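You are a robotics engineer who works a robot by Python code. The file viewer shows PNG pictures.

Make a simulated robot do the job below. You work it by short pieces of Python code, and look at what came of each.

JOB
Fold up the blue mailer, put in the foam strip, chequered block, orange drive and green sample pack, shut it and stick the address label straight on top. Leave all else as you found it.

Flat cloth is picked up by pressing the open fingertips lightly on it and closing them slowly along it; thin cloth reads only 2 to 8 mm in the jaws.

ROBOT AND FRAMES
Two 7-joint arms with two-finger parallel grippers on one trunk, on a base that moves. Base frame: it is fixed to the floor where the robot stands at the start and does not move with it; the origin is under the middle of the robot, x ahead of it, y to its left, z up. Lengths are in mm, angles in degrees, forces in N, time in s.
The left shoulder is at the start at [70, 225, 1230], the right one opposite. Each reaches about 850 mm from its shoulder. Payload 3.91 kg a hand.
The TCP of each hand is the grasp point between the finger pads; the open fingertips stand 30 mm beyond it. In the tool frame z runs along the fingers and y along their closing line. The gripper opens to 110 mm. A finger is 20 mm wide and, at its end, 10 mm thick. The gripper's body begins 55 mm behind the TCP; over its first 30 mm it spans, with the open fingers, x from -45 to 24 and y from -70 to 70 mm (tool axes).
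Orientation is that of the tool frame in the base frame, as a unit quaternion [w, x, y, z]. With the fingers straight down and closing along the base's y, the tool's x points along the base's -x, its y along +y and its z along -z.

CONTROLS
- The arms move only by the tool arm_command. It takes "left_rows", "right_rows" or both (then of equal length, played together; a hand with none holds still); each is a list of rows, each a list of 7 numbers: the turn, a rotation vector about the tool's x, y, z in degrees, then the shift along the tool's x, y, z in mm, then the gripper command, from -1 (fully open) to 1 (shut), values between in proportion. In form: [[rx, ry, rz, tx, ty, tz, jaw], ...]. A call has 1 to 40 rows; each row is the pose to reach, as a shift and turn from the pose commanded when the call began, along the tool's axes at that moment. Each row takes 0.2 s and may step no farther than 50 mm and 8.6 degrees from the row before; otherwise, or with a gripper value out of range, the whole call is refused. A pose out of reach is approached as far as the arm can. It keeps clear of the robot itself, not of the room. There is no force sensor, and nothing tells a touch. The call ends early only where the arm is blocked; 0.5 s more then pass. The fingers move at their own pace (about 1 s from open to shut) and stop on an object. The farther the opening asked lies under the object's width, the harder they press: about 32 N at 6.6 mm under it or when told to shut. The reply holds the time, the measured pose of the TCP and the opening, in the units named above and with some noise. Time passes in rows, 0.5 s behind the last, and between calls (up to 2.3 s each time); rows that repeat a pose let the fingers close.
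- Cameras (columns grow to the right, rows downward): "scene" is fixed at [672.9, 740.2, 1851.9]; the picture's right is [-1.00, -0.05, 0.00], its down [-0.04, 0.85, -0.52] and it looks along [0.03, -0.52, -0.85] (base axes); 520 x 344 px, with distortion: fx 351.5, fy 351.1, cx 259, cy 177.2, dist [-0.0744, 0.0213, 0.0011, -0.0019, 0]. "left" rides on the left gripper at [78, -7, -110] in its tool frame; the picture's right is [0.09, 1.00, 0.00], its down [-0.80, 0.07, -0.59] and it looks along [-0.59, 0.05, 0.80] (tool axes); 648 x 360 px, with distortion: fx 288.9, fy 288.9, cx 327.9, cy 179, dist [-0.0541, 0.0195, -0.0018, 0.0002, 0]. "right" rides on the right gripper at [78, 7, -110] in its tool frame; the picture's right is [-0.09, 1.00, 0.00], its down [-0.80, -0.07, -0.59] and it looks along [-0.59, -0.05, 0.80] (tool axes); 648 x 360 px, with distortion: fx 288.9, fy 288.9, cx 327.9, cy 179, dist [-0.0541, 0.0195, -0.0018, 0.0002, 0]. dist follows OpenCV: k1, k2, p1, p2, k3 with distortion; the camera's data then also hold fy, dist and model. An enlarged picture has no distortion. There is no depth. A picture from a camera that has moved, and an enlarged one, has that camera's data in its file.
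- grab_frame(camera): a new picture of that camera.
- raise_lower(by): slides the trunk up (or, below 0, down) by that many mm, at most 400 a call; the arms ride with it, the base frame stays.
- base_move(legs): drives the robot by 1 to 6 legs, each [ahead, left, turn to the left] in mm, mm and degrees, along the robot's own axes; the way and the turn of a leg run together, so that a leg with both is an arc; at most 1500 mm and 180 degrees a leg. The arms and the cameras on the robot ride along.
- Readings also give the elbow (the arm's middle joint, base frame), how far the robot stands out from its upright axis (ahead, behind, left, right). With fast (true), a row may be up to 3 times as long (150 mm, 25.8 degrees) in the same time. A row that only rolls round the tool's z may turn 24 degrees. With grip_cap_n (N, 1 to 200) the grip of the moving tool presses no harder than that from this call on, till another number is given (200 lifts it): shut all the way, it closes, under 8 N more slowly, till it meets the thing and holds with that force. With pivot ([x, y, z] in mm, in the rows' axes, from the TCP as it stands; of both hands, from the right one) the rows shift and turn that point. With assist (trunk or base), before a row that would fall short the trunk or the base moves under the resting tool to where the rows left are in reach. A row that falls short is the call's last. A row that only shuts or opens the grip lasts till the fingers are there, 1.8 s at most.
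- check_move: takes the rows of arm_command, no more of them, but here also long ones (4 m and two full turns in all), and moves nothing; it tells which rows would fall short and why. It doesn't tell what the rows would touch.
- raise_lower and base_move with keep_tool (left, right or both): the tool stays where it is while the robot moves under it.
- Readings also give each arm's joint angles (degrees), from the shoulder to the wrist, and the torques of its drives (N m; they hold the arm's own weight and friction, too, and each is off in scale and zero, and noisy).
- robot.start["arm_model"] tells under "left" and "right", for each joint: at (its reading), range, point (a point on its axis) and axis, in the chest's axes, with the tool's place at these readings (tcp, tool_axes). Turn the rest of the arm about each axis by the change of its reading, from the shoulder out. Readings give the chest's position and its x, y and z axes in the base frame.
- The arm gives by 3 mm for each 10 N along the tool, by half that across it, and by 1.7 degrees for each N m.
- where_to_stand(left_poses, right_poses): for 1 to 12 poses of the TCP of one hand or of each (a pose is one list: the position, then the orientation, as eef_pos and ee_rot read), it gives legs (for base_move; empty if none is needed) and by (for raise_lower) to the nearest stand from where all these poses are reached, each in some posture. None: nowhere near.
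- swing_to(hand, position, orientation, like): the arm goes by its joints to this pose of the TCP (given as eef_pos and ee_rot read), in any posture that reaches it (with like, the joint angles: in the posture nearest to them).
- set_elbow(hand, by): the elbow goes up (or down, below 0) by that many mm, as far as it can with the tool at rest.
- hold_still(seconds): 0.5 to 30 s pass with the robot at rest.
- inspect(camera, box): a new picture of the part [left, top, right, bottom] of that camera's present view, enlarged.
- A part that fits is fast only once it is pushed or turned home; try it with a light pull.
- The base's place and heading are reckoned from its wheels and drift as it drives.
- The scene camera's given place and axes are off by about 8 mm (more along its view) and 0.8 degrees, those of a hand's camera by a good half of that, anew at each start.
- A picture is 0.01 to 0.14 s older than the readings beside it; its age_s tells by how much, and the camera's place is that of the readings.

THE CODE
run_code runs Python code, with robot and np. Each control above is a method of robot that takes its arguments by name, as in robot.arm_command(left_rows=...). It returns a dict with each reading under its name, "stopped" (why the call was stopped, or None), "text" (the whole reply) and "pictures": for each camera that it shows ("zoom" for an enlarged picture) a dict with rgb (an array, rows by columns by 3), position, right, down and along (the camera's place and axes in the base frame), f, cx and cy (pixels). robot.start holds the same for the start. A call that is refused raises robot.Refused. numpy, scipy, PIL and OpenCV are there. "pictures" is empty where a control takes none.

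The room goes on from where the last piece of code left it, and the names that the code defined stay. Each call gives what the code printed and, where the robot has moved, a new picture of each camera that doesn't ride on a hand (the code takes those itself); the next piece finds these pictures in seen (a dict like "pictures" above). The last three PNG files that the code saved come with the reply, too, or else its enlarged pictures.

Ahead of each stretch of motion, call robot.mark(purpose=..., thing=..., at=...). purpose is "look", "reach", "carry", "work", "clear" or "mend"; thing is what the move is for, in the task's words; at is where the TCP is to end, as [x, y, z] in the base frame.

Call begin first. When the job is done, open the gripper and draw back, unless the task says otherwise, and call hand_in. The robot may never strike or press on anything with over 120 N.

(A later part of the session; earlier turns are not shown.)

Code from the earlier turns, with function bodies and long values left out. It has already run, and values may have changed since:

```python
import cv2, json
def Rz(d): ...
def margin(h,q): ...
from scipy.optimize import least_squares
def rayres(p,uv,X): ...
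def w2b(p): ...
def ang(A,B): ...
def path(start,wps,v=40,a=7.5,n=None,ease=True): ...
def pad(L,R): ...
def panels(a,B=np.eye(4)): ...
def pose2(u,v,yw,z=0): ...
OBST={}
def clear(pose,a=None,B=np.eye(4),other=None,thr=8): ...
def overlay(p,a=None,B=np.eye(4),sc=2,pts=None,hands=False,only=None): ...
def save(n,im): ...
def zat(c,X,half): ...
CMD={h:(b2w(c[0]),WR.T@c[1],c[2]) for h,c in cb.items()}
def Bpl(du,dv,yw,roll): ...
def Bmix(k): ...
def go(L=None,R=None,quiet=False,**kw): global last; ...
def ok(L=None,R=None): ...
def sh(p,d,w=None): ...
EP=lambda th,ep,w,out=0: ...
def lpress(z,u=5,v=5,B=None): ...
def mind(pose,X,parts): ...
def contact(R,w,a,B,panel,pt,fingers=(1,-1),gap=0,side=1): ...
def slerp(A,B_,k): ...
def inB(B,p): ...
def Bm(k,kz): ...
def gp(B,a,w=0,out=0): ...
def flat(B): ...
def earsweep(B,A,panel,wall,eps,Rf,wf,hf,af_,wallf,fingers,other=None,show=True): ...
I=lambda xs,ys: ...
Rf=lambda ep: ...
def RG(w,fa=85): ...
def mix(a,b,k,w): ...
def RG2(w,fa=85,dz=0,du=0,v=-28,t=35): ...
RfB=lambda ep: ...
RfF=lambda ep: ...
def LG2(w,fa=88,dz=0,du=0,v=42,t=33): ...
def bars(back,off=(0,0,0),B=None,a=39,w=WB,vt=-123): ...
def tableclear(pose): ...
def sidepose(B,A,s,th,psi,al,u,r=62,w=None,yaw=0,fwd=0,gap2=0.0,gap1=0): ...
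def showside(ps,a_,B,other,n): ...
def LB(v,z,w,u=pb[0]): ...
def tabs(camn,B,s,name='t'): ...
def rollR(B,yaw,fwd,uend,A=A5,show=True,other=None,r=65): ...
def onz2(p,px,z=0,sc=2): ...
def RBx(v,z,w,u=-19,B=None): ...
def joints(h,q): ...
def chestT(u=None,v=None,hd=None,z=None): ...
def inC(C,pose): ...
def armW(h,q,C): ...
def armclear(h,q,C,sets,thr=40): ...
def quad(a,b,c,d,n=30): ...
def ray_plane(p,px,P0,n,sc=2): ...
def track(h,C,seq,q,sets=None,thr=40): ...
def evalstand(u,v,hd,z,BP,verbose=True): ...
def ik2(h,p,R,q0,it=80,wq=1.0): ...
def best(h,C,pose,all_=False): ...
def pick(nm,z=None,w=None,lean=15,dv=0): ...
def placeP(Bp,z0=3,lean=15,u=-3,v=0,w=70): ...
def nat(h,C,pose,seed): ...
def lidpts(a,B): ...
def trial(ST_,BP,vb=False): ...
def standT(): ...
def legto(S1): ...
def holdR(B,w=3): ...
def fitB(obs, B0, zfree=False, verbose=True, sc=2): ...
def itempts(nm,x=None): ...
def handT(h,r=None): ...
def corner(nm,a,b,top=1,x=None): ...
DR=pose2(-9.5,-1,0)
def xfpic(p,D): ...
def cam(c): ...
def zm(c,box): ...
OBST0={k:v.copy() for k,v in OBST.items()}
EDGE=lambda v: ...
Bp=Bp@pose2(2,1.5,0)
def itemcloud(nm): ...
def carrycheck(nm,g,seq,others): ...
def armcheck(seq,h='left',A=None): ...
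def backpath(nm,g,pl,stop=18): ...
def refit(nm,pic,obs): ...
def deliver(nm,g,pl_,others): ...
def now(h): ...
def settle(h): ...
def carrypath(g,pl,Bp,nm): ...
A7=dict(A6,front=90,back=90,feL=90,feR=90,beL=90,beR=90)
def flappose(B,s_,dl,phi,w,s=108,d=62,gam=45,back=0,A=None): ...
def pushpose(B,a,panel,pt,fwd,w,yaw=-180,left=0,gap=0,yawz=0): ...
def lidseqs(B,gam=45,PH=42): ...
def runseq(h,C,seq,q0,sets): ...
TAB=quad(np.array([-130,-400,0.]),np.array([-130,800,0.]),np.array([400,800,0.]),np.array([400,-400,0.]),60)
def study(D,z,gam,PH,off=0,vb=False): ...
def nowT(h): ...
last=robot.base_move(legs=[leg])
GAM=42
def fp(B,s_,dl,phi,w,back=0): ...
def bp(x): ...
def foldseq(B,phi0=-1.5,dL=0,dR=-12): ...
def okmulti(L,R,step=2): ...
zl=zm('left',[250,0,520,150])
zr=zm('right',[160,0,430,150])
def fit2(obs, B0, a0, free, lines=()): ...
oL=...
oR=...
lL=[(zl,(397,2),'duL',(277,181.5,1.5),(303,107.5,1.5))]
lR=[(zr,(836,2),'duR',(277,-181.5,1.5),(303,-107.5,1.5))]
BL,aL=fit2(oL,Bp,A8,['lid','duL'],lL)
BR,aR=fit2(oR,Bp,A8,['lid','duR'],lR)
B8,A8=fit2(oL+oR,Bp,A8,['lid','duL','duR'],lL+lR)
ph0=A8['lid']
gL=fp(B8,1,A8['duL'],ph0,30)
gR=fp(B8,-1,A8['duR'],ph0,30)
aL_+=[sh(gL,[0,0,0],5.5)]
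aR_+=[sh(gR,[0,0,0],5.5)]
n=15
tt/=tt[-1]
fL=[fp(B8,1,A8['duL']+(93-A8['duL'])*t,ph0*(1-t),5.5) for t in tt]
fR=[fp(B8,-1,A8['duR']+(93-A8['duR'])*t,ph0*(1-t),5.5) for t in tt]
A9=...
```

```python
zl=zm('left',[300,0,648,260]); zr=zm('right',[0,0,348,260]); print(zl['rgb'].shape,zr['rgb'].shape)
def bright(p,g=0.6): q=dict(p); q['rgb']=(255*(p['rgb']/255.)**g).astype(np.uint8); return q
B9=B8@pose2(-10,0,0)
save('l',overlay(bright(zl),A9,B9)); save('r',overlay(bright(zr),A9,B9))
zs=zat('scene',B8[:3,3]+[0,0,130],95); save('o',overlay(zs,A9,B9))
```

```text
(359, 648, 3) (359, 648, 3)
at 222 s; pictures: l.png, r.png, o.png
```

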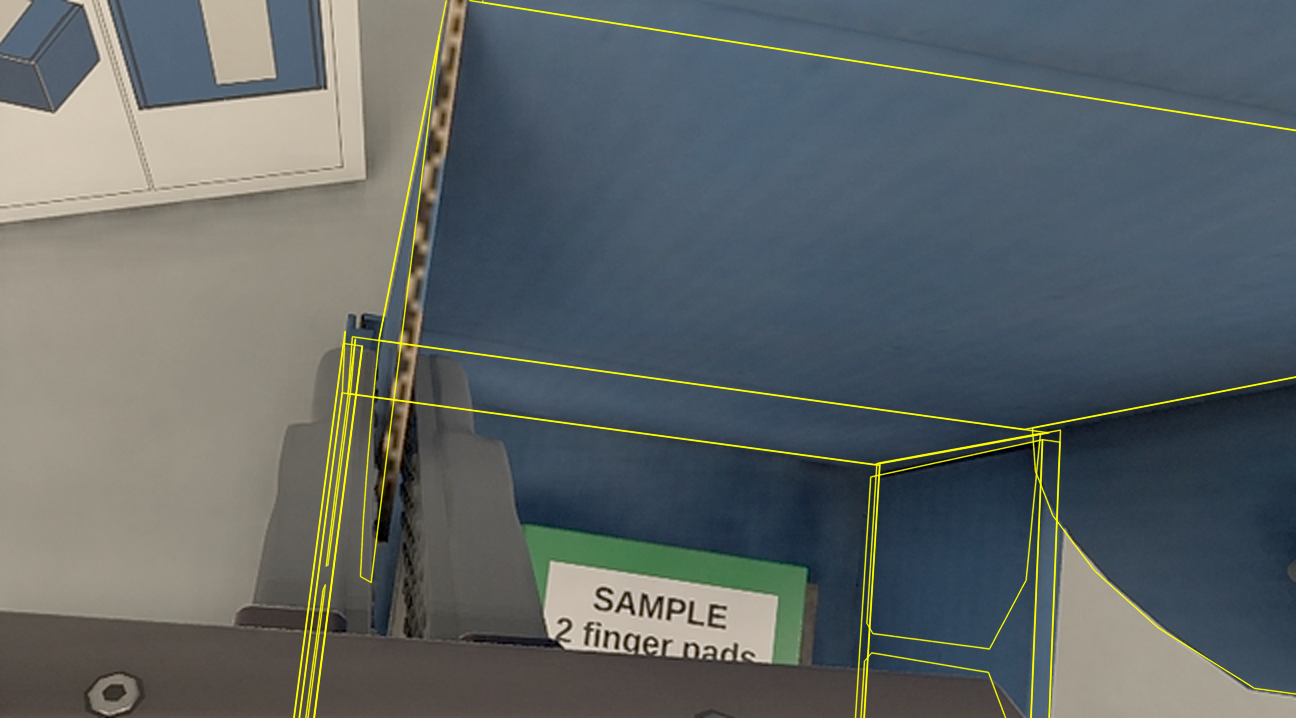

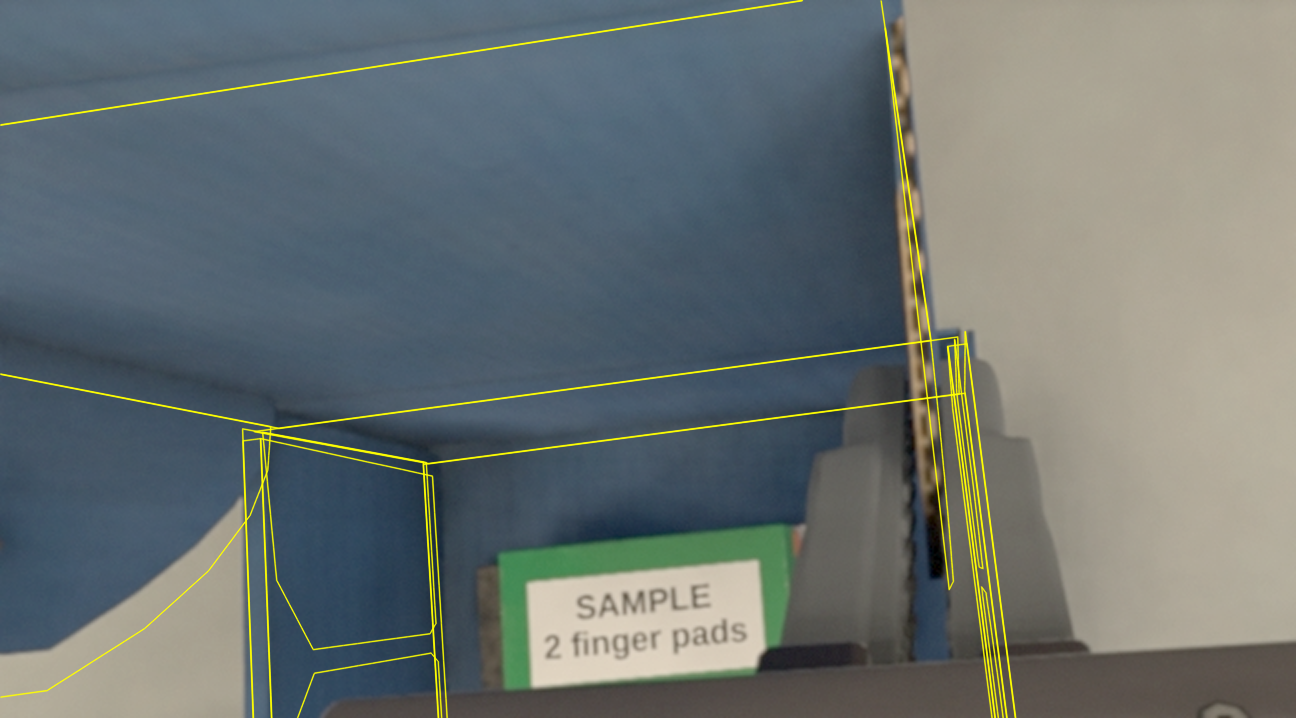

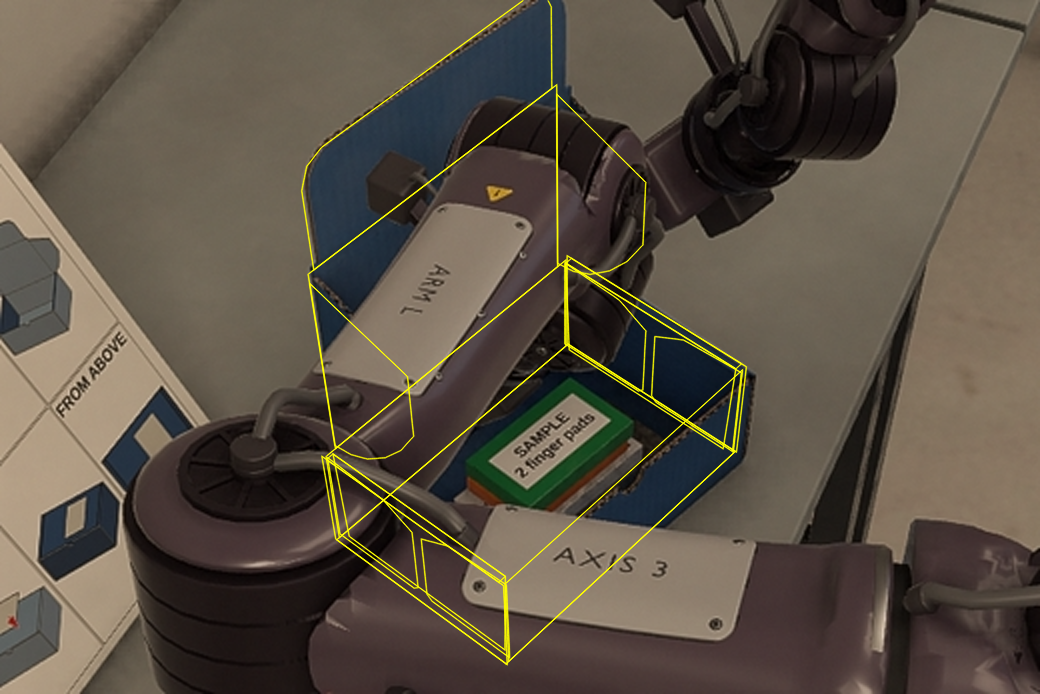

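```python
DR=B8@np.linalg.inv(Bp@pose2(-1,-0.5,0))@DR
oL=[(zl,(347,315),'base',(78,120,86)),(zl,(382,541),'duL',(226,181.5,1.5)),(zl,(391,478),'duL',(277,181.5,1.5)),(zl,(1255,690),'duR',(226,-181.5,2))]
oR=[(zr,(974,330),'base',(78,-120,86)),(zr,(937,577),'duR',(226,-181.5,1.5)),(zr,(935,520),'duR',(277,-181.5,1.5)),(zr,(50,650),'duL',(226,181.5,2)),(zr,(897,20),'duR',(303,-109,1.5))]
lL=[(zl,(457,2),'duL',(277,181.5,1.5),(303,107.5,1.5)),(zl,(1290,112),'lid',(310,-100,3),(310,100,3)),(zl,(800,30),'lid',(310,-100,3),(310,100,3)),(zl,(1052,700),'base',(-78,-120,87),(78,-120,87))]
lR=[(zr,(20,90),'lid',(310,-100,3),(310,100,3)),(zr,(560,12),'lid',(310,-100,3),(310,100,3)),(zr,(245,700),'base',(-78,120,87),(78,120,87))]
B9,A9=fit2(oL+oR,B8,dict(A8,duL=91,duR=91,lid=0),['lid','duL','duR'],lL+lR)
zs=zat('scene',B8[:3,3]+[0,0,130],95); save('o',overlay(zs,A9,B9))
save('l',overlay(bright(zl),A9,B9))
for h,n,s_ in(('left','L',1),('right','R',-1)):
    T=panels(A9,B9)[0]['du'+n]; print(h,(np.linalg.inv(T)@np.r_[now(h)[0],1])[:3].round(1)-[160,s_*107.5,1.5],inB(B9,now(h)[0]))
```

```text
dB [-7.1  0.8 -1.8] [ 48.3 153.7] -20.56 {'lid': -2.0, 'duL': 93.5, 'duR': 92.2} res [1.3 1.1 6.3 2.5 0.8 1.3 7.  0.8 1.8 0.  3.2 4.3 0.3 2.  0.9 0.9]
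left [107.5  67.3  -0.8] [ 14. 104. 194.]
right [107.8 -62.8   0.3] [  18. -105.  194.]
at 222 s; pictures: o.png, l.png
```

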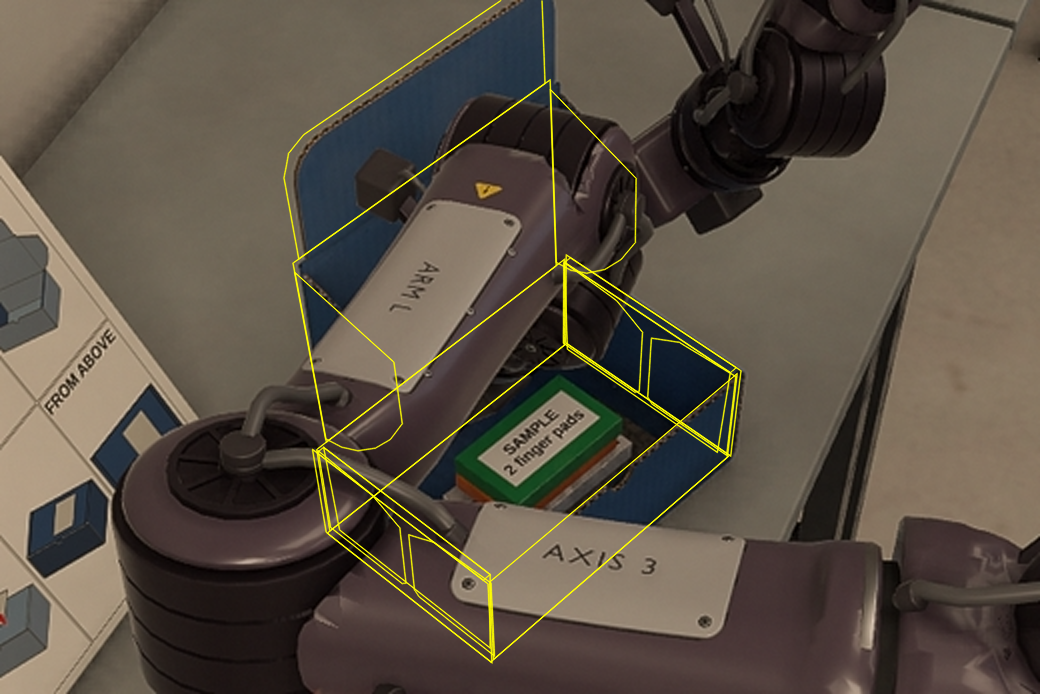

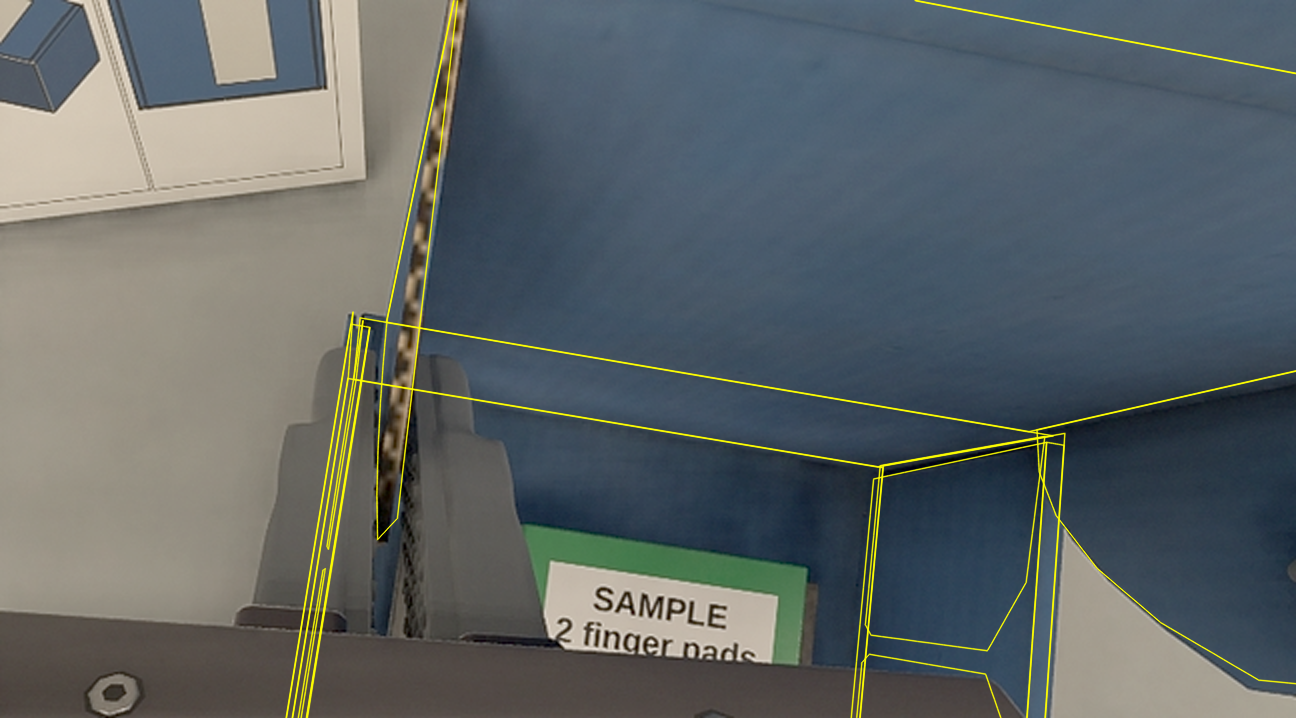

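```python
oL2=[o for i,o in enumerate(oL) if i!=2]; oR2=[o for i,o in enumerate(oR) if i!=2]
B9,A9=fit2(oL2+oR2,B8,dict(A8,duL=91,duR=91,lid=0),['lid','duL','duR'],lL+lR)
save('o',overlay(zs,A9,B9)); save('l',overlay(bright(zl),A9,B9)); save('r',overlay(bright(zr),A9,B9))
for h,n,s_ in(('left','L',1),('right','R',-1)):
    T=panels(A9,B9)[0]['du'+n]; print(h,(np.linalg.inv(T)@np.r_[now(h)[0],1])[:3].round(1)-[160,s_*107.5,1.5],inB(B9,now(h)[0]))
```

```text
dB [-7.2  0.7 -1.7] [ 48.2 153.7] -20.5 {'lid': -1.1, 'duL': 94.1, 'duR': 92.5} res [1.1 1.2 1.7 0.8 0.8 2.  0.2 0.1 1.2 2.3 0.4 0.1 1.  0.9]
left [108.6  65.3  -1.5] [ 14. 104. 194.]
right [108.9 -61.    0. ] [  18. -105.  194.]
at 222 s; pictures: o.png, l.png, r.png
```

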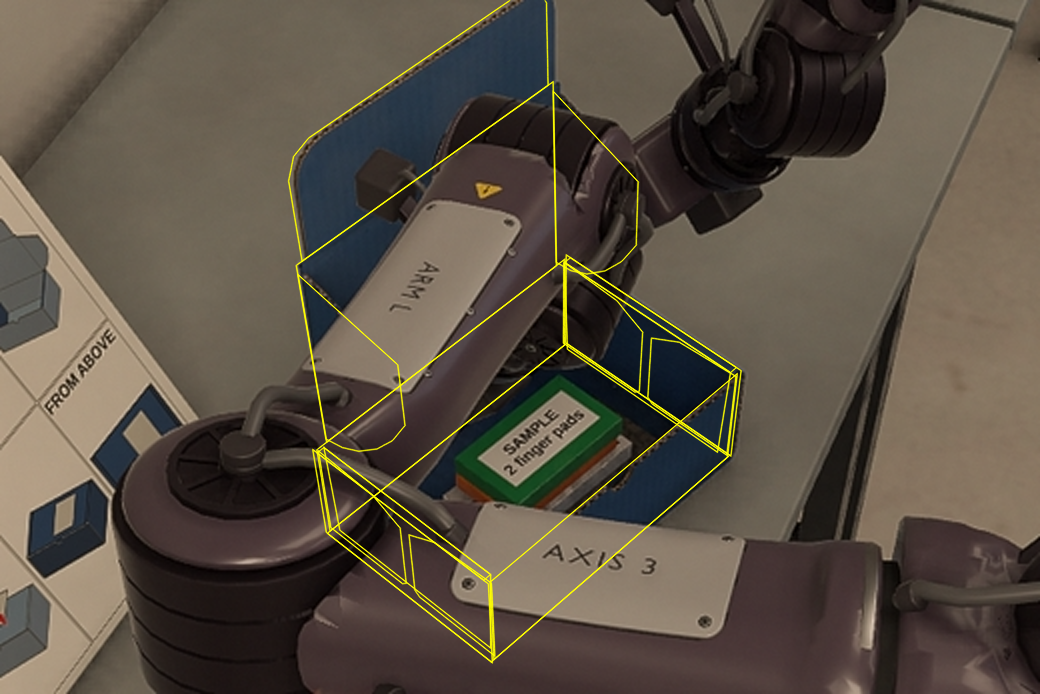

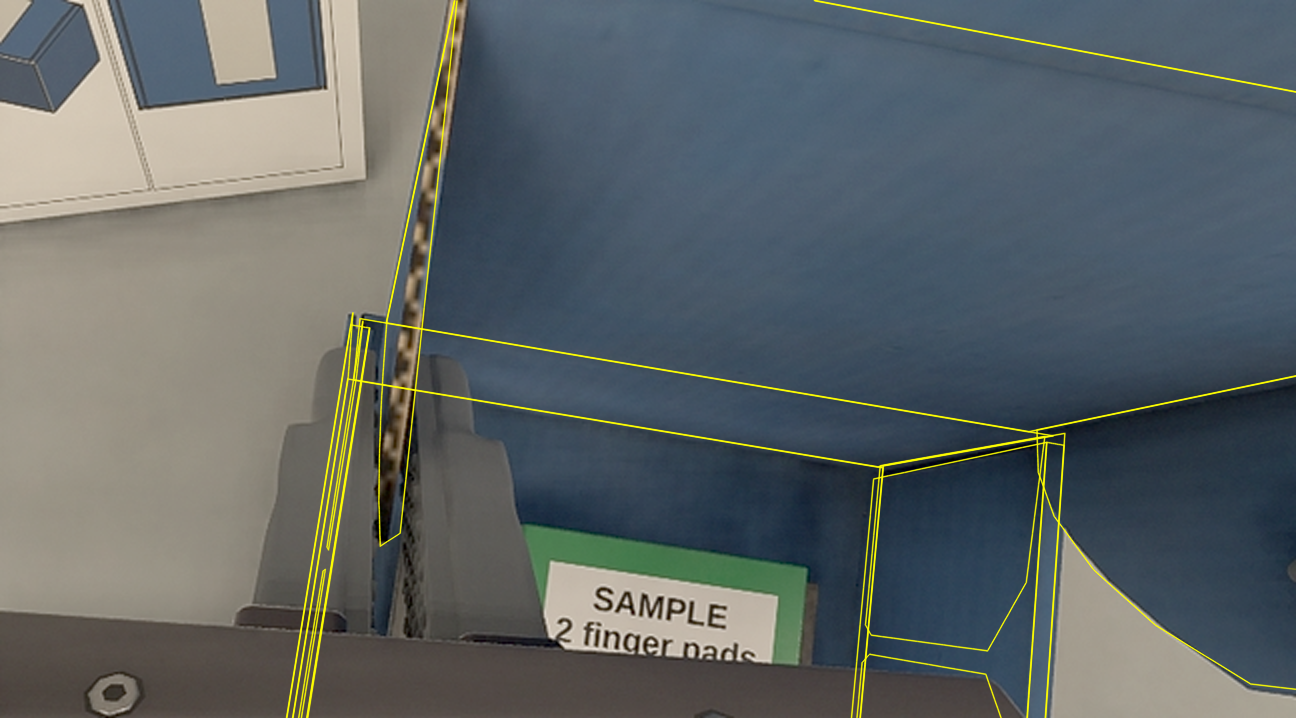

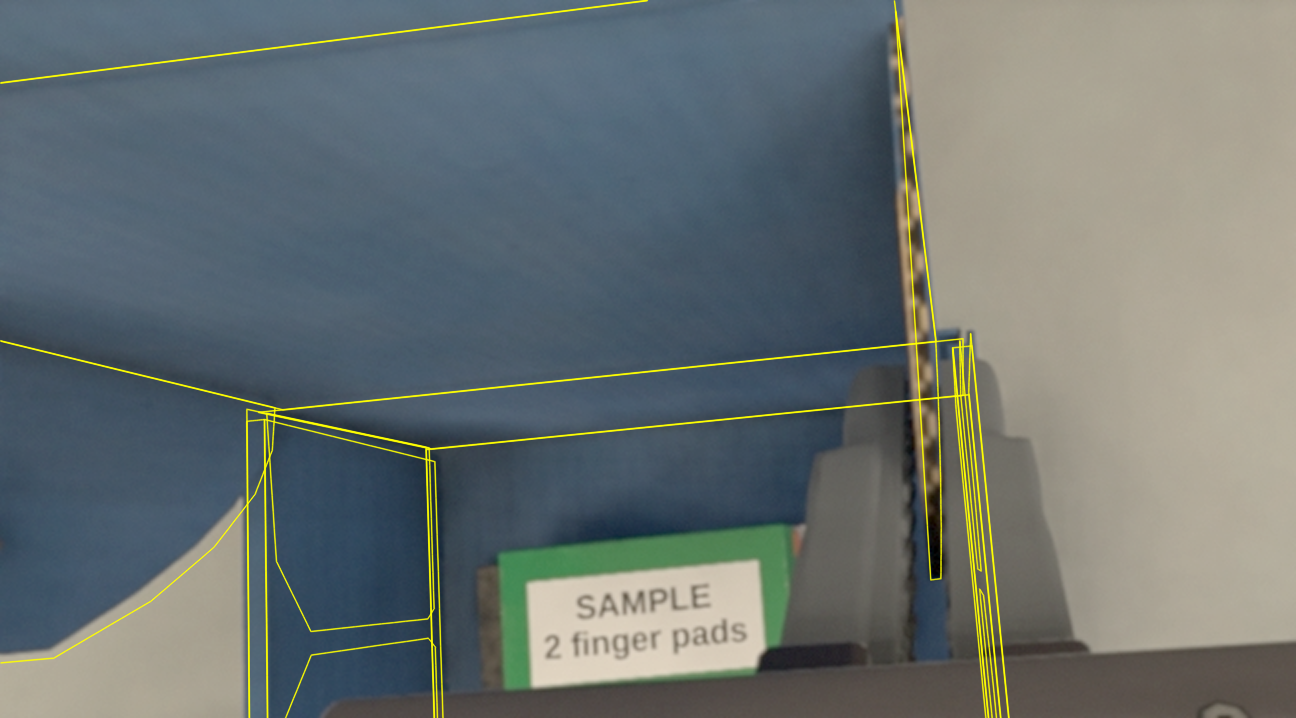

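```python
settle('left'); settle('right')
def fl(ph,w=0,back=0): return flappose(B9,1,93,ph,w,s=108.6,d=65.3,gam=GAM+1,back=back)
def fr(ph,w=0,back=0): return flappose(B9,-1,93,ph,w,s=108.9,d=61,gam=GAM+1,back=back)
print(fl(-1)[0]-CMD['left'][0],fr(-1)[0]-CMD['right'][0],ang(fl(-1)[1],CMD['left'][1]),ang(fr(-1)[1],CMD['right'][1]))
phs=[1,4,8,13,19,25,31,36,39,40]
dL=[fl(-1),fl(-1),fl(-1)]+[fl(p) for p in phs]; dR=[fr(-1),fr(-1),fr(-1)]+[fr(p) for p in phs]
A10=dict(A9,lid=40,duL=93,duR=93)
print(clear(dL[-1],A10,B9,other=dR[-1],thr=22)); print(clear(dR[-1],A10,B9,thr=22))
if ok(dL,dR):
    robot.mark(purpose='work',thing='blue mailer: draw the lid down, dust flaps in',at=w2b(dL[-1][0]).tolist())
    go(dL,dR)
    save('l',overlay(bright(cam('left')),A10,B9)); save('r',overlay(bright(cam('right')),A10,B9))
    zs=zat('scene',B9[:3,3]+[0,0,130],80); save('o',overlay(zs,A10,B9))
```

```text
left settled [ 97.7 246.5 194.3] err [-1.1  0.9 -0.2]
right settled [ 28.5  49.2 194.5] err [-3.3  0.6 -0. ]
[-0.17 -0.11 -0.09] [ 0.01  0.47 -0.03] 1.735988421797433 1.7350754258138827
{'tip+1/duL': -1.5, 'fin+1/duL': -1.5, 'tip-1/duL': -1.5, 'fin-1/duL': -1.5}
{'tip+1/duR': -1.5, 'fin+1/duR': -1.5, 'tip-1/duR': -1.5, 'fin-1/duR': -1.5}
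13 rows: every row is in reach
left p [ 47.1 266.1 127.9] err [ 2.5 -0.   2.1] rot [ 0.5  0.1 -0.3] w 2.1 q [  42.   33. -108.   99.   84.  -41. -145.]
right p [-23.5  69.4 127.6] err [ 1.9 -0.4 -1.2] rot [-0.3  0.5  0.3] w 2.4 q [  34.   30.  -98.   98.   83.  -37. -151.]
t 231.2 chest [-467.3  330.4  475.4]
at 231 s; pictures: scene, l.png, r.png, o.png
```

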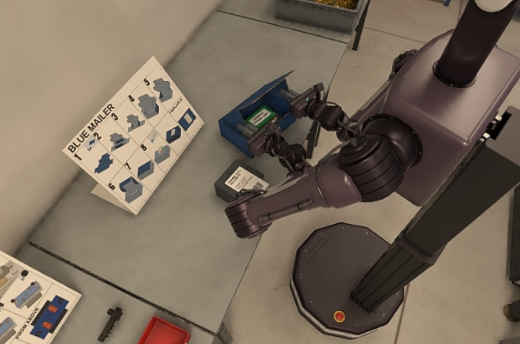

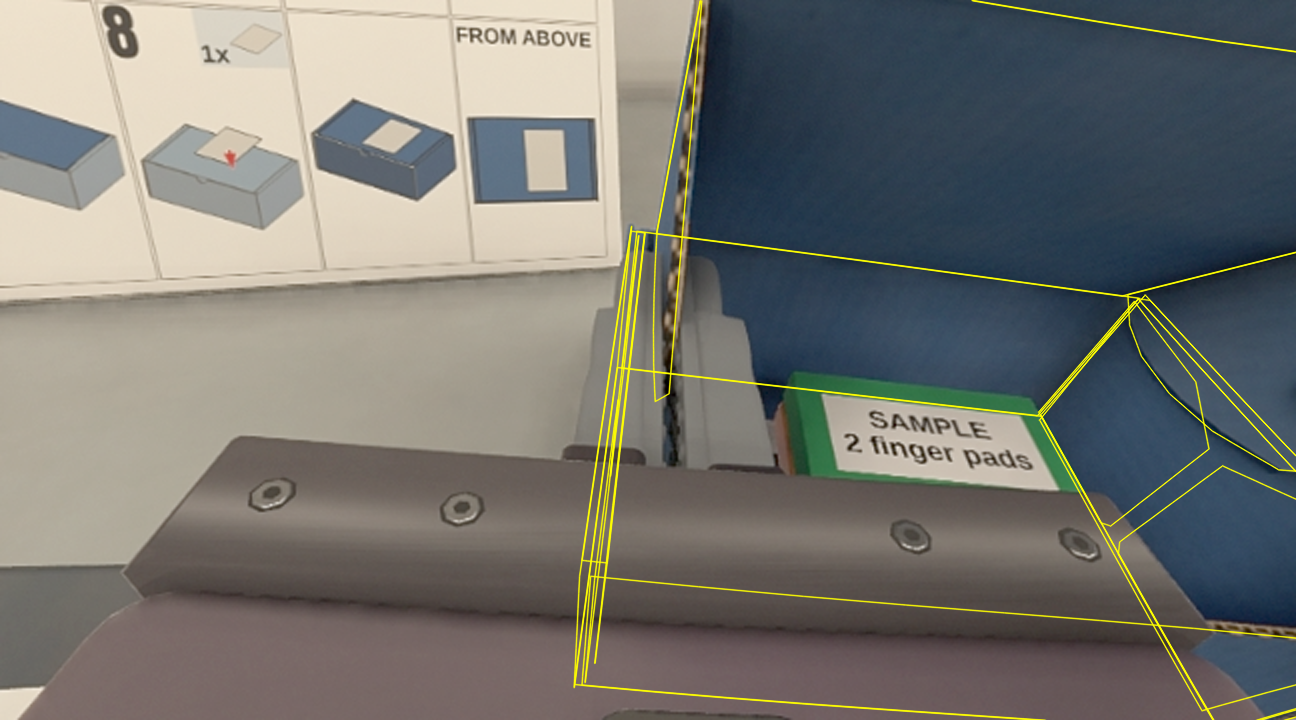

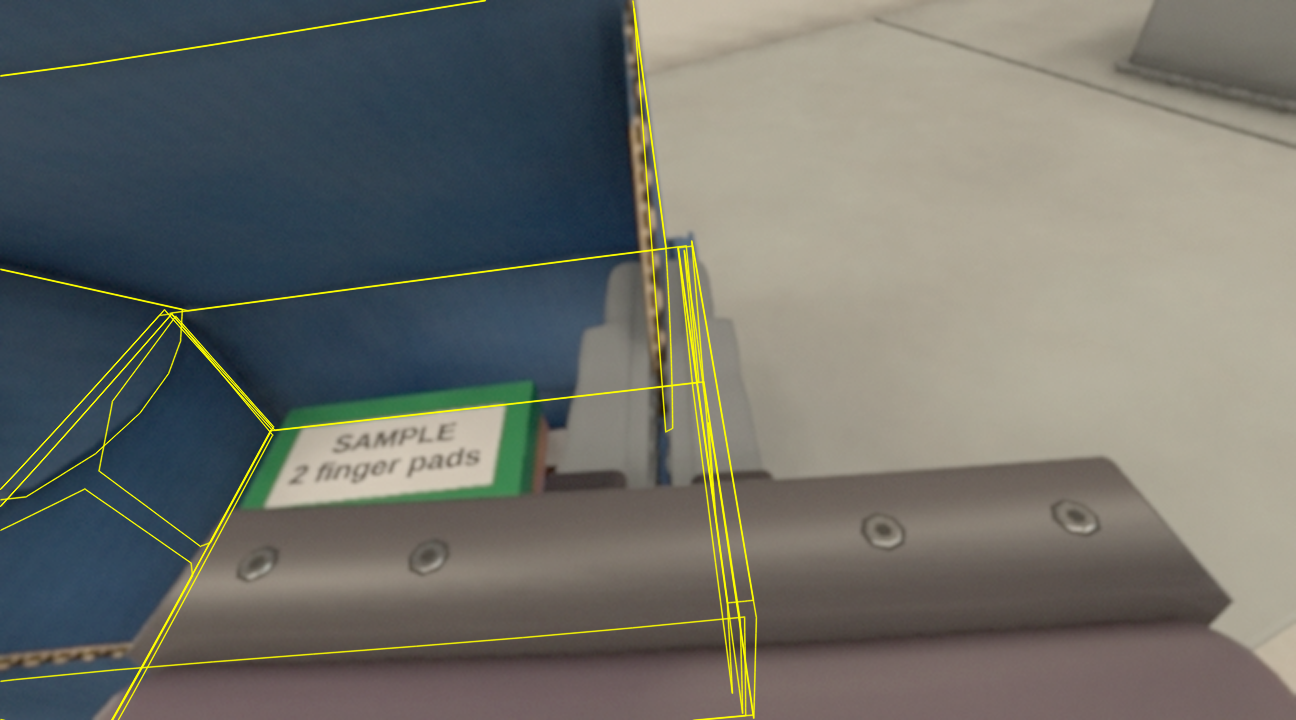

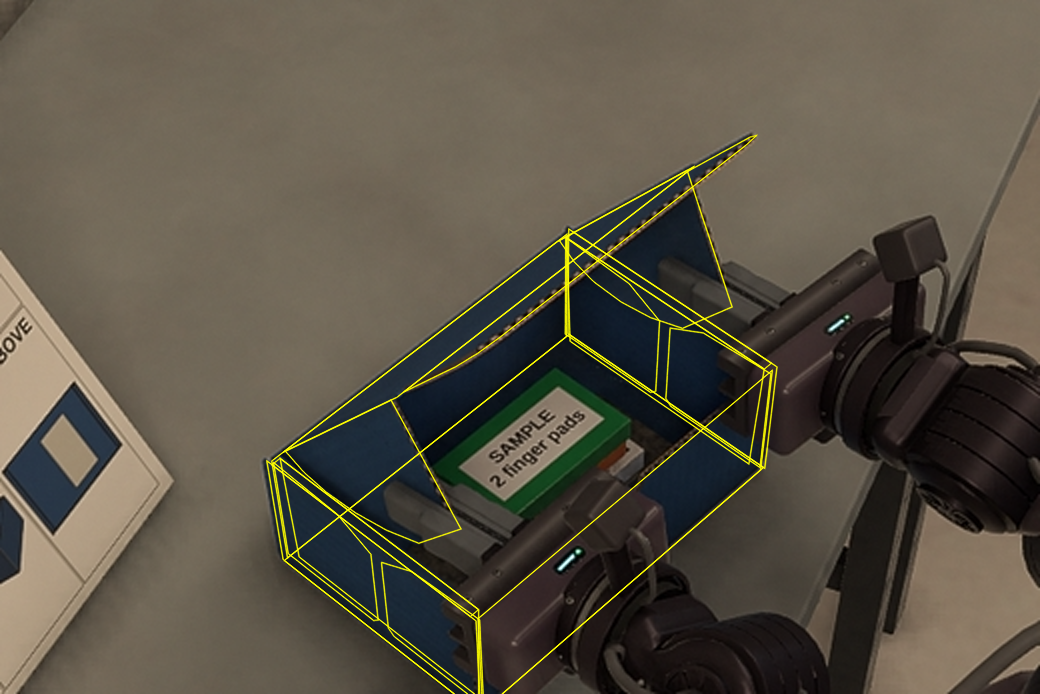

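```python
C=chestT()
for k in OBST: OBST[k]=OBST0[k]@DR[:3,:3].T+DR[:3,3]
CARD=OBST['card']; sets={'card':CARD,'disp':OBST['disp'],'table':TAB}
for h in('left','right'):
    q=np.array(last[h+'_joint angles']); print(h,armW(h,q,C).round(0).tolist(),armclear(h,q,C,sets,thr=150))
zc=zm('left',[140,0,320,125]); save('c',cv2.resize(zc['rgb'],None,fx=2,fy=2,interpolation=cv2.INTER_CUBIC))
zc2=zm('left',[215,45,323,110]); save('c2',cv2.resize(zc2['rgb'],None,fx=2,fy=2,interpolation=cv2.INTER_CUBIC))
zd2=zat('scene',np.array([-20,425,60.]),43); save('d',cv2.resize(zd2['rgb'],None,fx=2,fy=2,interpolation=cv2.INTER_CUBIC))
```

```text
left [[-354.0, 454.0, 472.0], [-331.0, 520.0, 472.0], [-268.0, 550.0, 415.0], [-123.0, 604.0, 272.0], [-185.0, 372.0, 116.0], [-135.0, 327.0, 150.0], [-83.0, 309.0, 143.0], [43.0, 266.0, 127.0]] {'fore/disp': 51, 'fore/table': 77, 'w1/disp': 58, 'w1/table': 84, 'w2/disp': 53, 'w2/table': 98}
right [[-456.0, 161.0, 472.0], [-479.0, 95.0, 471.0], [-454.0, 38.0, 407.0], [-386.0, -80.0, 246.0], [-268.0, 146.0, 117.0], [-200.0, 141.0, 150.0], [-150.0, 120.0, 143.0], [-26.0, 69.0, 126.0]] {'fore/table': 129, 'w1/table': 121, 'w2/table': 99}
at 231 s; pictures: c.png, c2.png, d.png
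```

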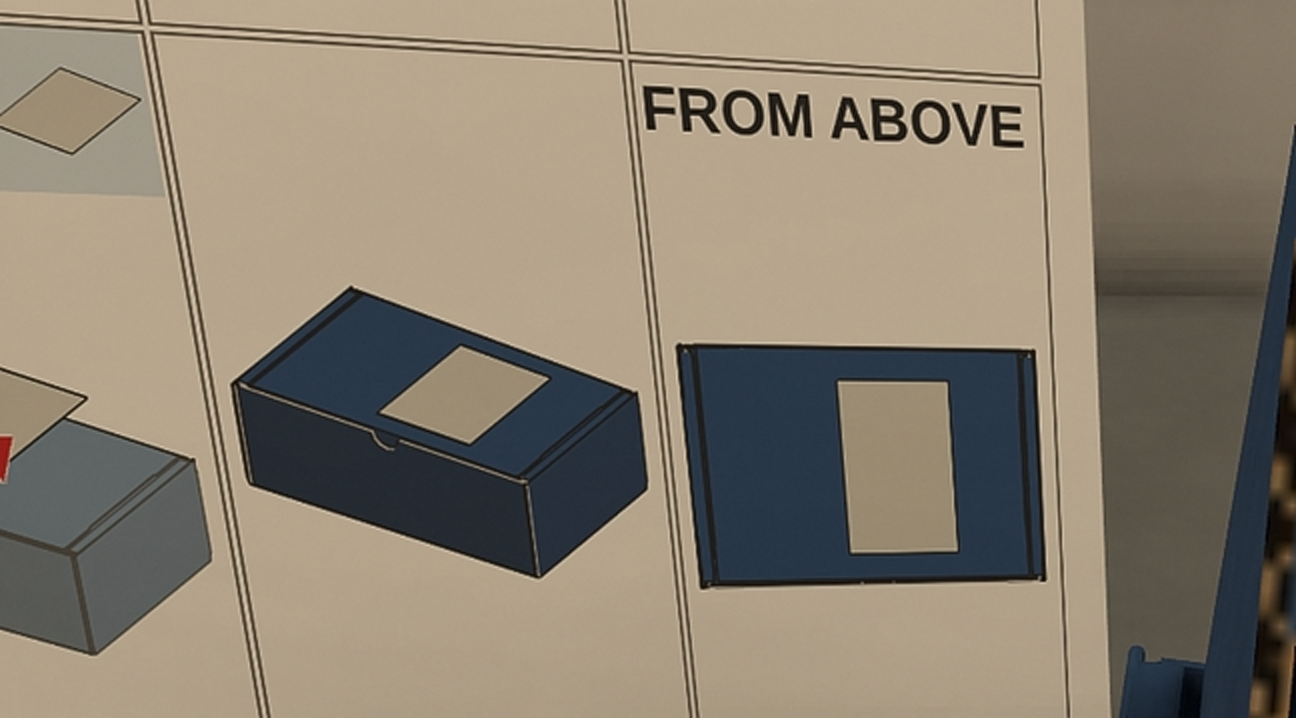

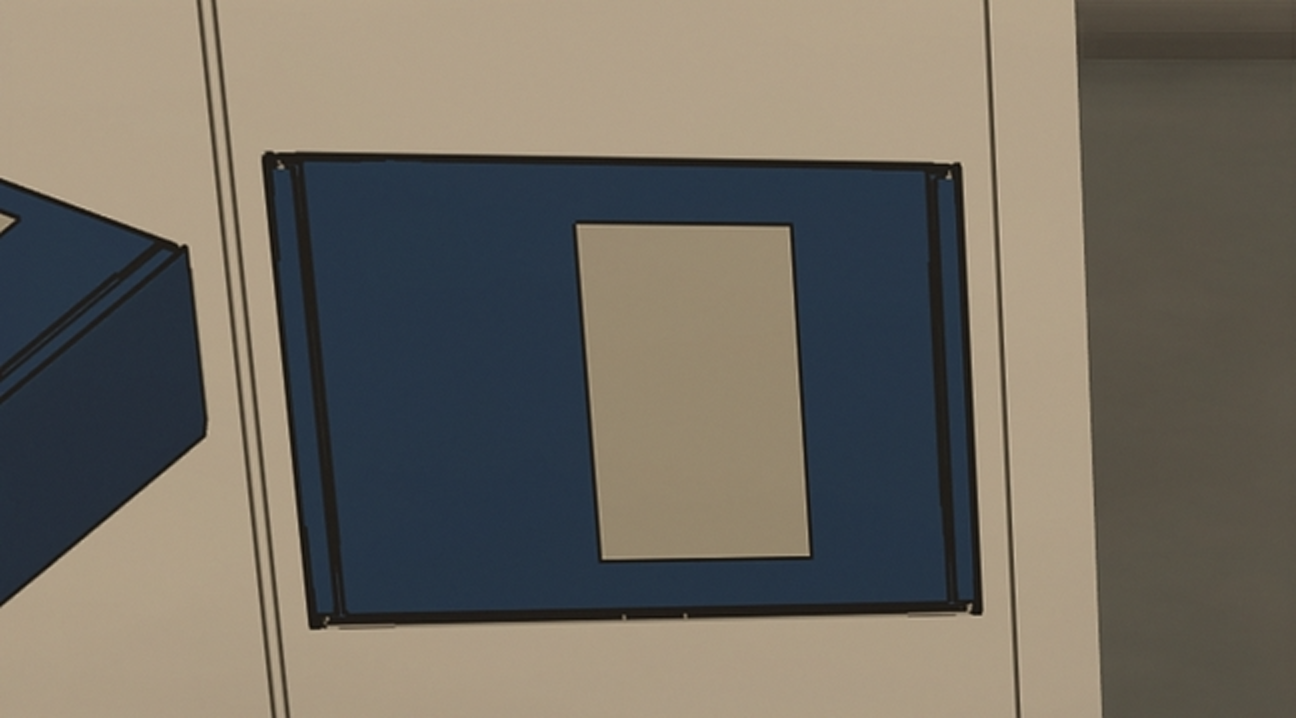

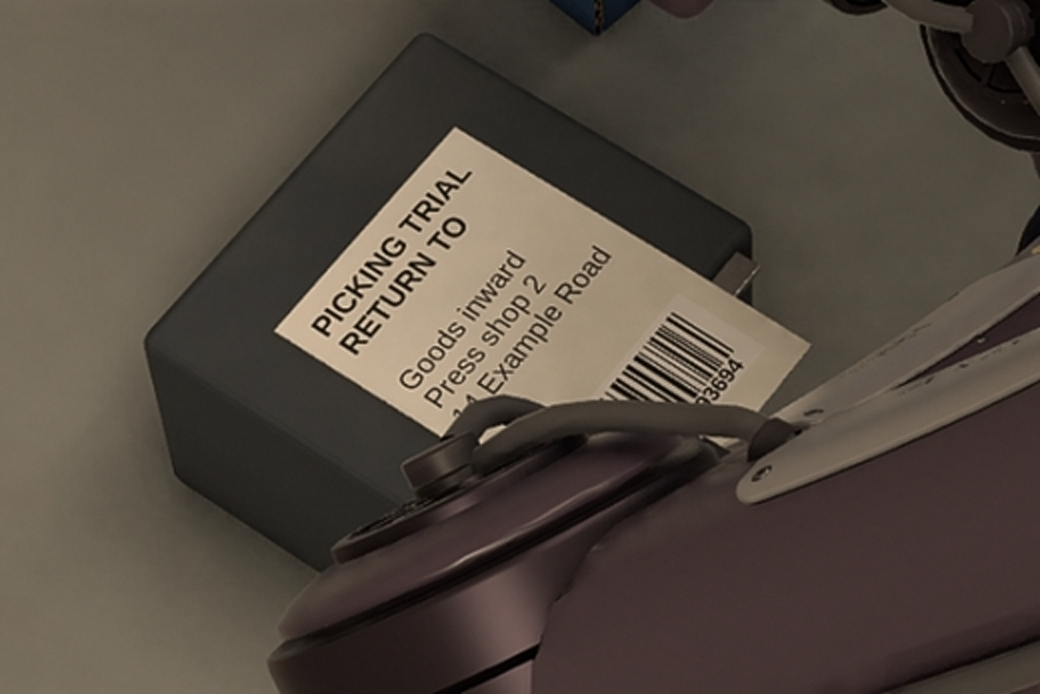

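```python
Hh=cv2.getPerspectiveTransform(np.float32([(263,152),(961,163),(982,614),(311,629)]),np.float32([(78,120),(78,-120),(-78,-120),(-78,120)]))
lab=cv2.perspectiveTransform(np.float32([[(574,222),(792,224),(812,557),(601,561)]]),Hh)[0]; print(lab.round(1),lab.mean(0).round(1))
settle('left'); settle('right')
B10=B9@pose2(1.5,0,0)
def tuckseq(B,A,v=-30,w=36):
    out=[]
    for t,f,g,tt in((0,34,14,58),(0,34,0,58),(20,35,0,58),(40,38,0,58),(60,42,0,57),(80,48,0,56),(95,53,0,55),(110,58,0,54)):
        a=dict(A,tuck=t); out.append((pushpose(B,a,'tuck',(310+tt,v),f,w,gap=g),a))
    return out
TS=tuckseq(B10,A10)
for ps,a in TS: print(a['tuck'],inB(B10,ps[0]),{k:v for k,v in clear(ps,a,B10,other=CMD['left'],thr=16).items()},'| left:',{k:v for k,v in clear(CMD['left'],a,B10,thr=16).items() if 'duL' not in k})
r0=CMD['right']; ax=r0[1][:,2]
def bp(x,B=None): return ((B10 if B is None else B)@np.r_[x,1.])[:3]
wR=[sh(r0,-ax*58,26),(bp([-128,-100,205]),slerp(r0[1],TS[0][0][1],0.4),30),(bp([-112,-60,295]),slerp(r0[1],TS[0][0][1],0.85),34),TS[0][0]]
toT=path(sh(r0,[0,0,0],26),wR,v=32,a=7)
for r in toT: print(inB(B10,r[0]),clear(r,A10,B10,other=CMD['left'],thr=16))
push=path(TS[0][0],[p for p,a in TS[1:]],v=13,a=5)
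print(len(toT),len(push)); ok(None,toT+push)
C=chestT(); q=np.array(last['right_joint angles'])
for ps in toT+push[::3]:
    q,e=ik2('right',*inC(C,ps),q,it=10,wq=0.5); print(q.round(),round(e,1))
```

```text
[[ 56.8  18.2]
 [ 56.9 -58. ]
 [-56.6 -58. ]
 [-56.8  17.8]] [  0.1 -20. ]
left settled [ 44.6 266.4 127.3] err [0.  0.3 1.5]
right settled [-24.   69.2 129.1] err [ 1.5 -0.6  0.4]
0 [-52. -30. 283.] {'tip+1/tuck': 13.8, 'tip-1/tuck': 13.8} | left: {}
0 [-63. -30. 273.] {'tip+1/tuck': -0.4, 'fin+1/tuck': 6.3, 'tip-1/tuck': -0.4, 'fin-1/tuck': 6.3} | left: {}
20 [-79. -30. 260.] {'tip+1/tuck': -0.2, 'fin+1/tuck': 13.4, 'tip-1/tuck': -0.2, 'fin-1/tuck': 13.4} | left: {}
40 [-92. -30. 240.] {'tip+1/tuck': -0.1, 'tip-1/tuck': -0.1} | left: {}
60 [-95. -30. 218.] {'tip+1/tuck': -0.2, 'tip-1/tuck': -0.2} | left: {}
80 [-91. -30. 196.] {'tip+1/tuck': -0.4, 'tip-1/tuck': -0.4} | left: {'rail/tuck': 7.1}
95 [-84. -30. 181.] {'tip+1/tuck': -0.3, 'tip-1/tuck': -0.3, 'rail/other': 34.1, 'body/other': 38.8} | left: {'fin+1/tuck': 3.6, 'fin-1/tuck': 9.5}
110 [-73. -30. 169.] {'tip+1/tuck': -0.3, 'tip-1/tuck': -0.3, 'rail/other': 23.6, 'body/other': 26.8} | left: {'tip+1/tuck': 11.9, 'fin+1/tuck': -4.5, 'tip-1/tuck': 12.5, 'fin-1/tuck': 4.9}
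[ -56. -104.  130.] {'tip+1/duR': 11.6, 'fin+1/duR': 11.6, 'tip-1/duR': 11.4, 'fin-1/duR': 11.4}
[ -86. -103.  133.] {'tip+1/duR': 11.8, 'tip-1/duR': 11.4}
[-106. -102.  143.] {}
[-119. -103.  166.] {}
[-127. -102.  195.] {}
[-128.  -95.  222.] {}
[-127.  -86.  250.] {}
[-122.  -74.  277.] {}
[-114.  -61.  295.] {}
[-90. -47. 294.] {'tip+1/tuck': 10.5, 'tip-1/tuck': 10.5}
[-64. -35. 287.] {'tip+1/tuck': 8.6, 'tip-1/tuck': 8.6}
[-52. -30. 283.] {'tip+1/tuck': 13.8, 'tip-1/tuck': 13.8}
12 12
24 rows: right hand would fall short: row 4, 5, 6, 7, 8, 9, 10, 11, 12, 13, 14, 15, 16, 17, 18, 19, 20, 21, 22, 23, 24 (row 4: joint 5, 7 at its end (1 is at the shoulder); short by 11.0 mm and 2.0 degrees; another posture of the arm reaches the last pose; with assist the robot looks for a place from which the rows are in reach)
[  20.   30.  -83.  101.   78.  -28. -158.] 0.0
[  13.   30.  -79.  106.   78.  -23. -164.] 0.0
[  12.   31.  -81.  112.   81.  -27. -169.] 0.0
[  18.   35.  -86.  121.   84.  -37. -172.] 9.4
[  26.   41.  -89.  129.   83.  -50. -171.] 22.7
[  43.   43.  -98.  135.   83.  -69. -167.] 30.7
[  80.   39. -120.  138.   56.  -97. -121.] 0.0
[  68.   38. -101.  136.   59. -105. -138.] 0.0
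[  52.   32.  -77.  133.   48. -112. -147.] 0.0
[  39.   22.  -59.  127.   33. -112. -149.] 0.0
[  35.   15.  -51.  120.   25. -110. -150.] 0.0
[  33.   11.  -47.  117.   19. -109. -149.] 0.0
[  30.   11.  -46.  118.   14. -109. -146.] 0.0
[  27.   17.  -51.  123.   11. -105. -137.] 0.0
[  30.   26.  -61.  124.    9.  -97. -123.] 0.0
[ 51.  34. -88. 121.   8. -88. -98.] 0.0
at 231 s; pictures: scene
```

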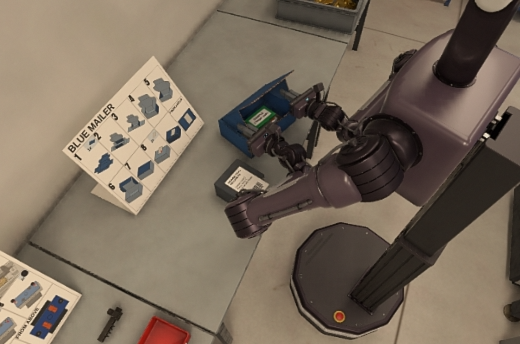

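```python
def tuckseq(B,A,v,w,yawz,roll,f0=34,f1=50,ts=(0,20,40,60,77,90)):
    out=[(pushpose(B,dict(A,tuck=0),'tuck',(368,v),f0,w,yaw=-180+roll,gap=14,yawz=yawz),dict(A,tuck=0))]
    for t in ts:
        a=dict(A,tuck=t); out.append((pushpose(B,a,'tuck',(368-t/30,v),f0+(f1-f0)*(t/90)**1.5,w,yaw=-180+roll,yawz=yawz),a))
    return out
def simpath(h,seq,q=None,it=8,wq=0.4):
    C=chestT(); q=np.array(last[h+'_joint angles']) if q is None else q; mm=[]; tot=0; qs=[]
    for ps in seq:
        q2,e=ik2(h,*inC(C,ps),q,it=it+8,wq=wq); tot=max(tot,np.abs(q2-q).max()); q=q2; qs.append(q); mm.append(int(margin(h,q).min()) if e<1 else -int(e))
    return mm,round(tot),qs
def toTuck(TS,yawz):
    R1=TS[0][0][1]
    wR=[sh(r0,-ax*50,26),(bp([-112,-122,150]),Rz(yawz*0.35)@slerp(r0[1],Rz(-yawz)@R1,0.12),22),(bp([-128,-128,215]),Rz(yawz*0.7)@slerp(r0[1],Rz(-yawz)@R1,0.45),10),(bp([-112,-85,300]),slerp(r0[1],R1,0.9),0),sh(TS[0][0],[0,0,6])]
    return path(sh(r0,[0,0,0],26),wR,v=32,a=7)
for yawz in(20,40,55):
    for roll in(0,-30,-60):
        TS=tuckseq(B10,A10,-25,0,yawz,roll); seq=toTuck(TS,yawz)+[p for p,a in TS[1:]]
        mm,tot,qs=simpath('right',seq); print(yawz,roll,mm,tot,qs[-1].round())
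```

```text
20 0 [7, 6, 8, 9, 10, 4, -3, -6, 1, 7, 8, 8, 9, 10, 14, 17, 16, 17, 18] 46 [  28.   39.  -58.  126.  -19.  -68. -108.]
20 -30 [7, 6, 9, 10, 10, 4, 0, 1, 3, 6, 7, 9, 10, 12, 15, 16, 15, 16, 18] 17 [  13.   32.  -50.  126.    4.  -69. -111.]
20 -60 [7, 6, 9, 11, 11, 9, 5, -6, 1, 3, 5, 4, 6, 7, 9, 11, 14, 16, 16, 16, 18] 35 [   5.   23.  -46.  126.   21.  -68. -107.]
40 0 [7, 6, 9, 14, 18, 12, 5, 1, 0, 1, 5, 8, 12, 15, 17, 19, 22, 19, 17, 17, 18] 39 [ 71.  53. -95. 125. -25. -38. -87.]
40 -30 [7, 6, 11, 17, 15, 8, 2, -2, 1, 5, 8, 12, 16, 18, 20, 22, 19, 17, 17, 18] 46 [ 71.  53. -95. 125. -25. -38. -57.]
40 -60 [7, 6, 11, 19, 15, 8, 3, -2, 0, 2, 6, 10, 14, 17, 19, 21, 23, 19, 17, 17, 18] 65 [ 72.  53. -96. 125. -24. -38. -26.]
55 0 [7, 6, 10, 16, 21, 16, 10, 6, 4, 2, 3, 7, 12, 14, 16, 17, 20, 24, 22, 21, 21, 22] 24 [  66.   56.  -87.  121.  -29.  -20. -100.]
55 -30 [7, 6, 11, 18, 19, 13, 7, 3, 1, 2, 6, 10, 13, 15, 17, 20, 24, 22, 21, 21, 22] 29 [ 65.  56. -86. 121. -29. -20. -71.]
55 -60 [7, 6, 12, 19, 19, 13, 7, 3, 0, 1, 3, 8, 9, 13, 16, 18, 20, 24, 22, 21, 21, 22] 33 [ 66.  56. -86. 121. -29. -20. -40.]
at 231 s; pictures: none, as the robot has not moved
```

```python
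def toTuck(TS,yawz):
    R1=TS[0][0][1]; Rb=Rz(-yawz)@R1
    wR=[sh(r0,-ax*48,26),(bp([-104,-135,148]),Rz(yawz*0.3)@slerp(r0[1],Rb,0.1),22),(bp([-92,-165,205]),Rz(yawz*0.65)@slerp(r0[1],Rb,0.42),10),(bp([-72,-135,285]),Rz(yawz*0.9)@slerp(r0[1],Rb,0.85),0),sh(TS[0][0],[0,0,4])]
    return path(sh(r0,[0,0,0],26),wR,v=32,a=7)
for yawz,roll in((35,-15),(45,-20),(55,-20)):
    TS=tuckseq(B10,A10,-30,0,yawz,roll); toT=toTuck(TS,yawz); push=path(toT[-1],[p for p,a in TS[1:]],v=13,a=5)
    mm,tot,qs=simpath('right',toT+push); print(yawz,roll,mm,tot,qs[-1].round())
    hc={}
    for r in toT:
        for k,v in clear(r,A10,B10,other=CMD['left'],thr=16).items(): hc[k]=min(hc.get(k,99),v)
    print(hc); ok(None,toT+push)
```

```text
35 -15 [7, 6, 11, 18, 15, 10, 6, 5, 7, 12, 10, 10, 11, 13, 15, 17, 19, 20, 19, 17, 16, 16, 17, 17] 34 [ 71.  52. -95. 126. -25. -44. -67.]
{'tip+1/duR': 8.7, 'fin+1/duR': 8.7, 'tip-1/duR': 12.2, 'fin-1/duR': 14.3, 'tip+1/tuck': 8.9, 'tip-1/tuck': 6.4}
24 rows: every row is in reach
45 -20 [7, 6, 12, 21, 16, 11, 8, 6, 8, 12, 13, 12, 12, 14, 16, 18, 21, 22, 20, 18, 18, 18, 18, 19] 27 [ 65.  56. -88. 125. -27. -32. -73.]
{'tip+1/duR': 9.3, 'fin+1/duR': 9.3, 'tip-1/duR': 11.8, 'fin-1/duR': 13.7, 'tip+1/tuck': 9.3, 'tip-1/tuck': 4.4}
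24 rows: every row is in reach
55 -20 [7, 6, 12, 20, 19, 14, 11, 9, 8, 10, 15, 16, 14, 14, 15, 17, 20, 22, 24, 22, 21, 21, 21, 21, 22] 22 [ 64.  57. -84. 121. -30. -19. -81.]
{'tip+1/duR': 9.8, 'fin+1/duR': 9.8, 'tip-1/duR': 11.8, 'fin-1/duR': 13.2, 'tip+1/tuck': 8.5, 'tip-1/tuck': 3.9}
25 rows: every row is in reach
at 231 s; pictures: scene
```

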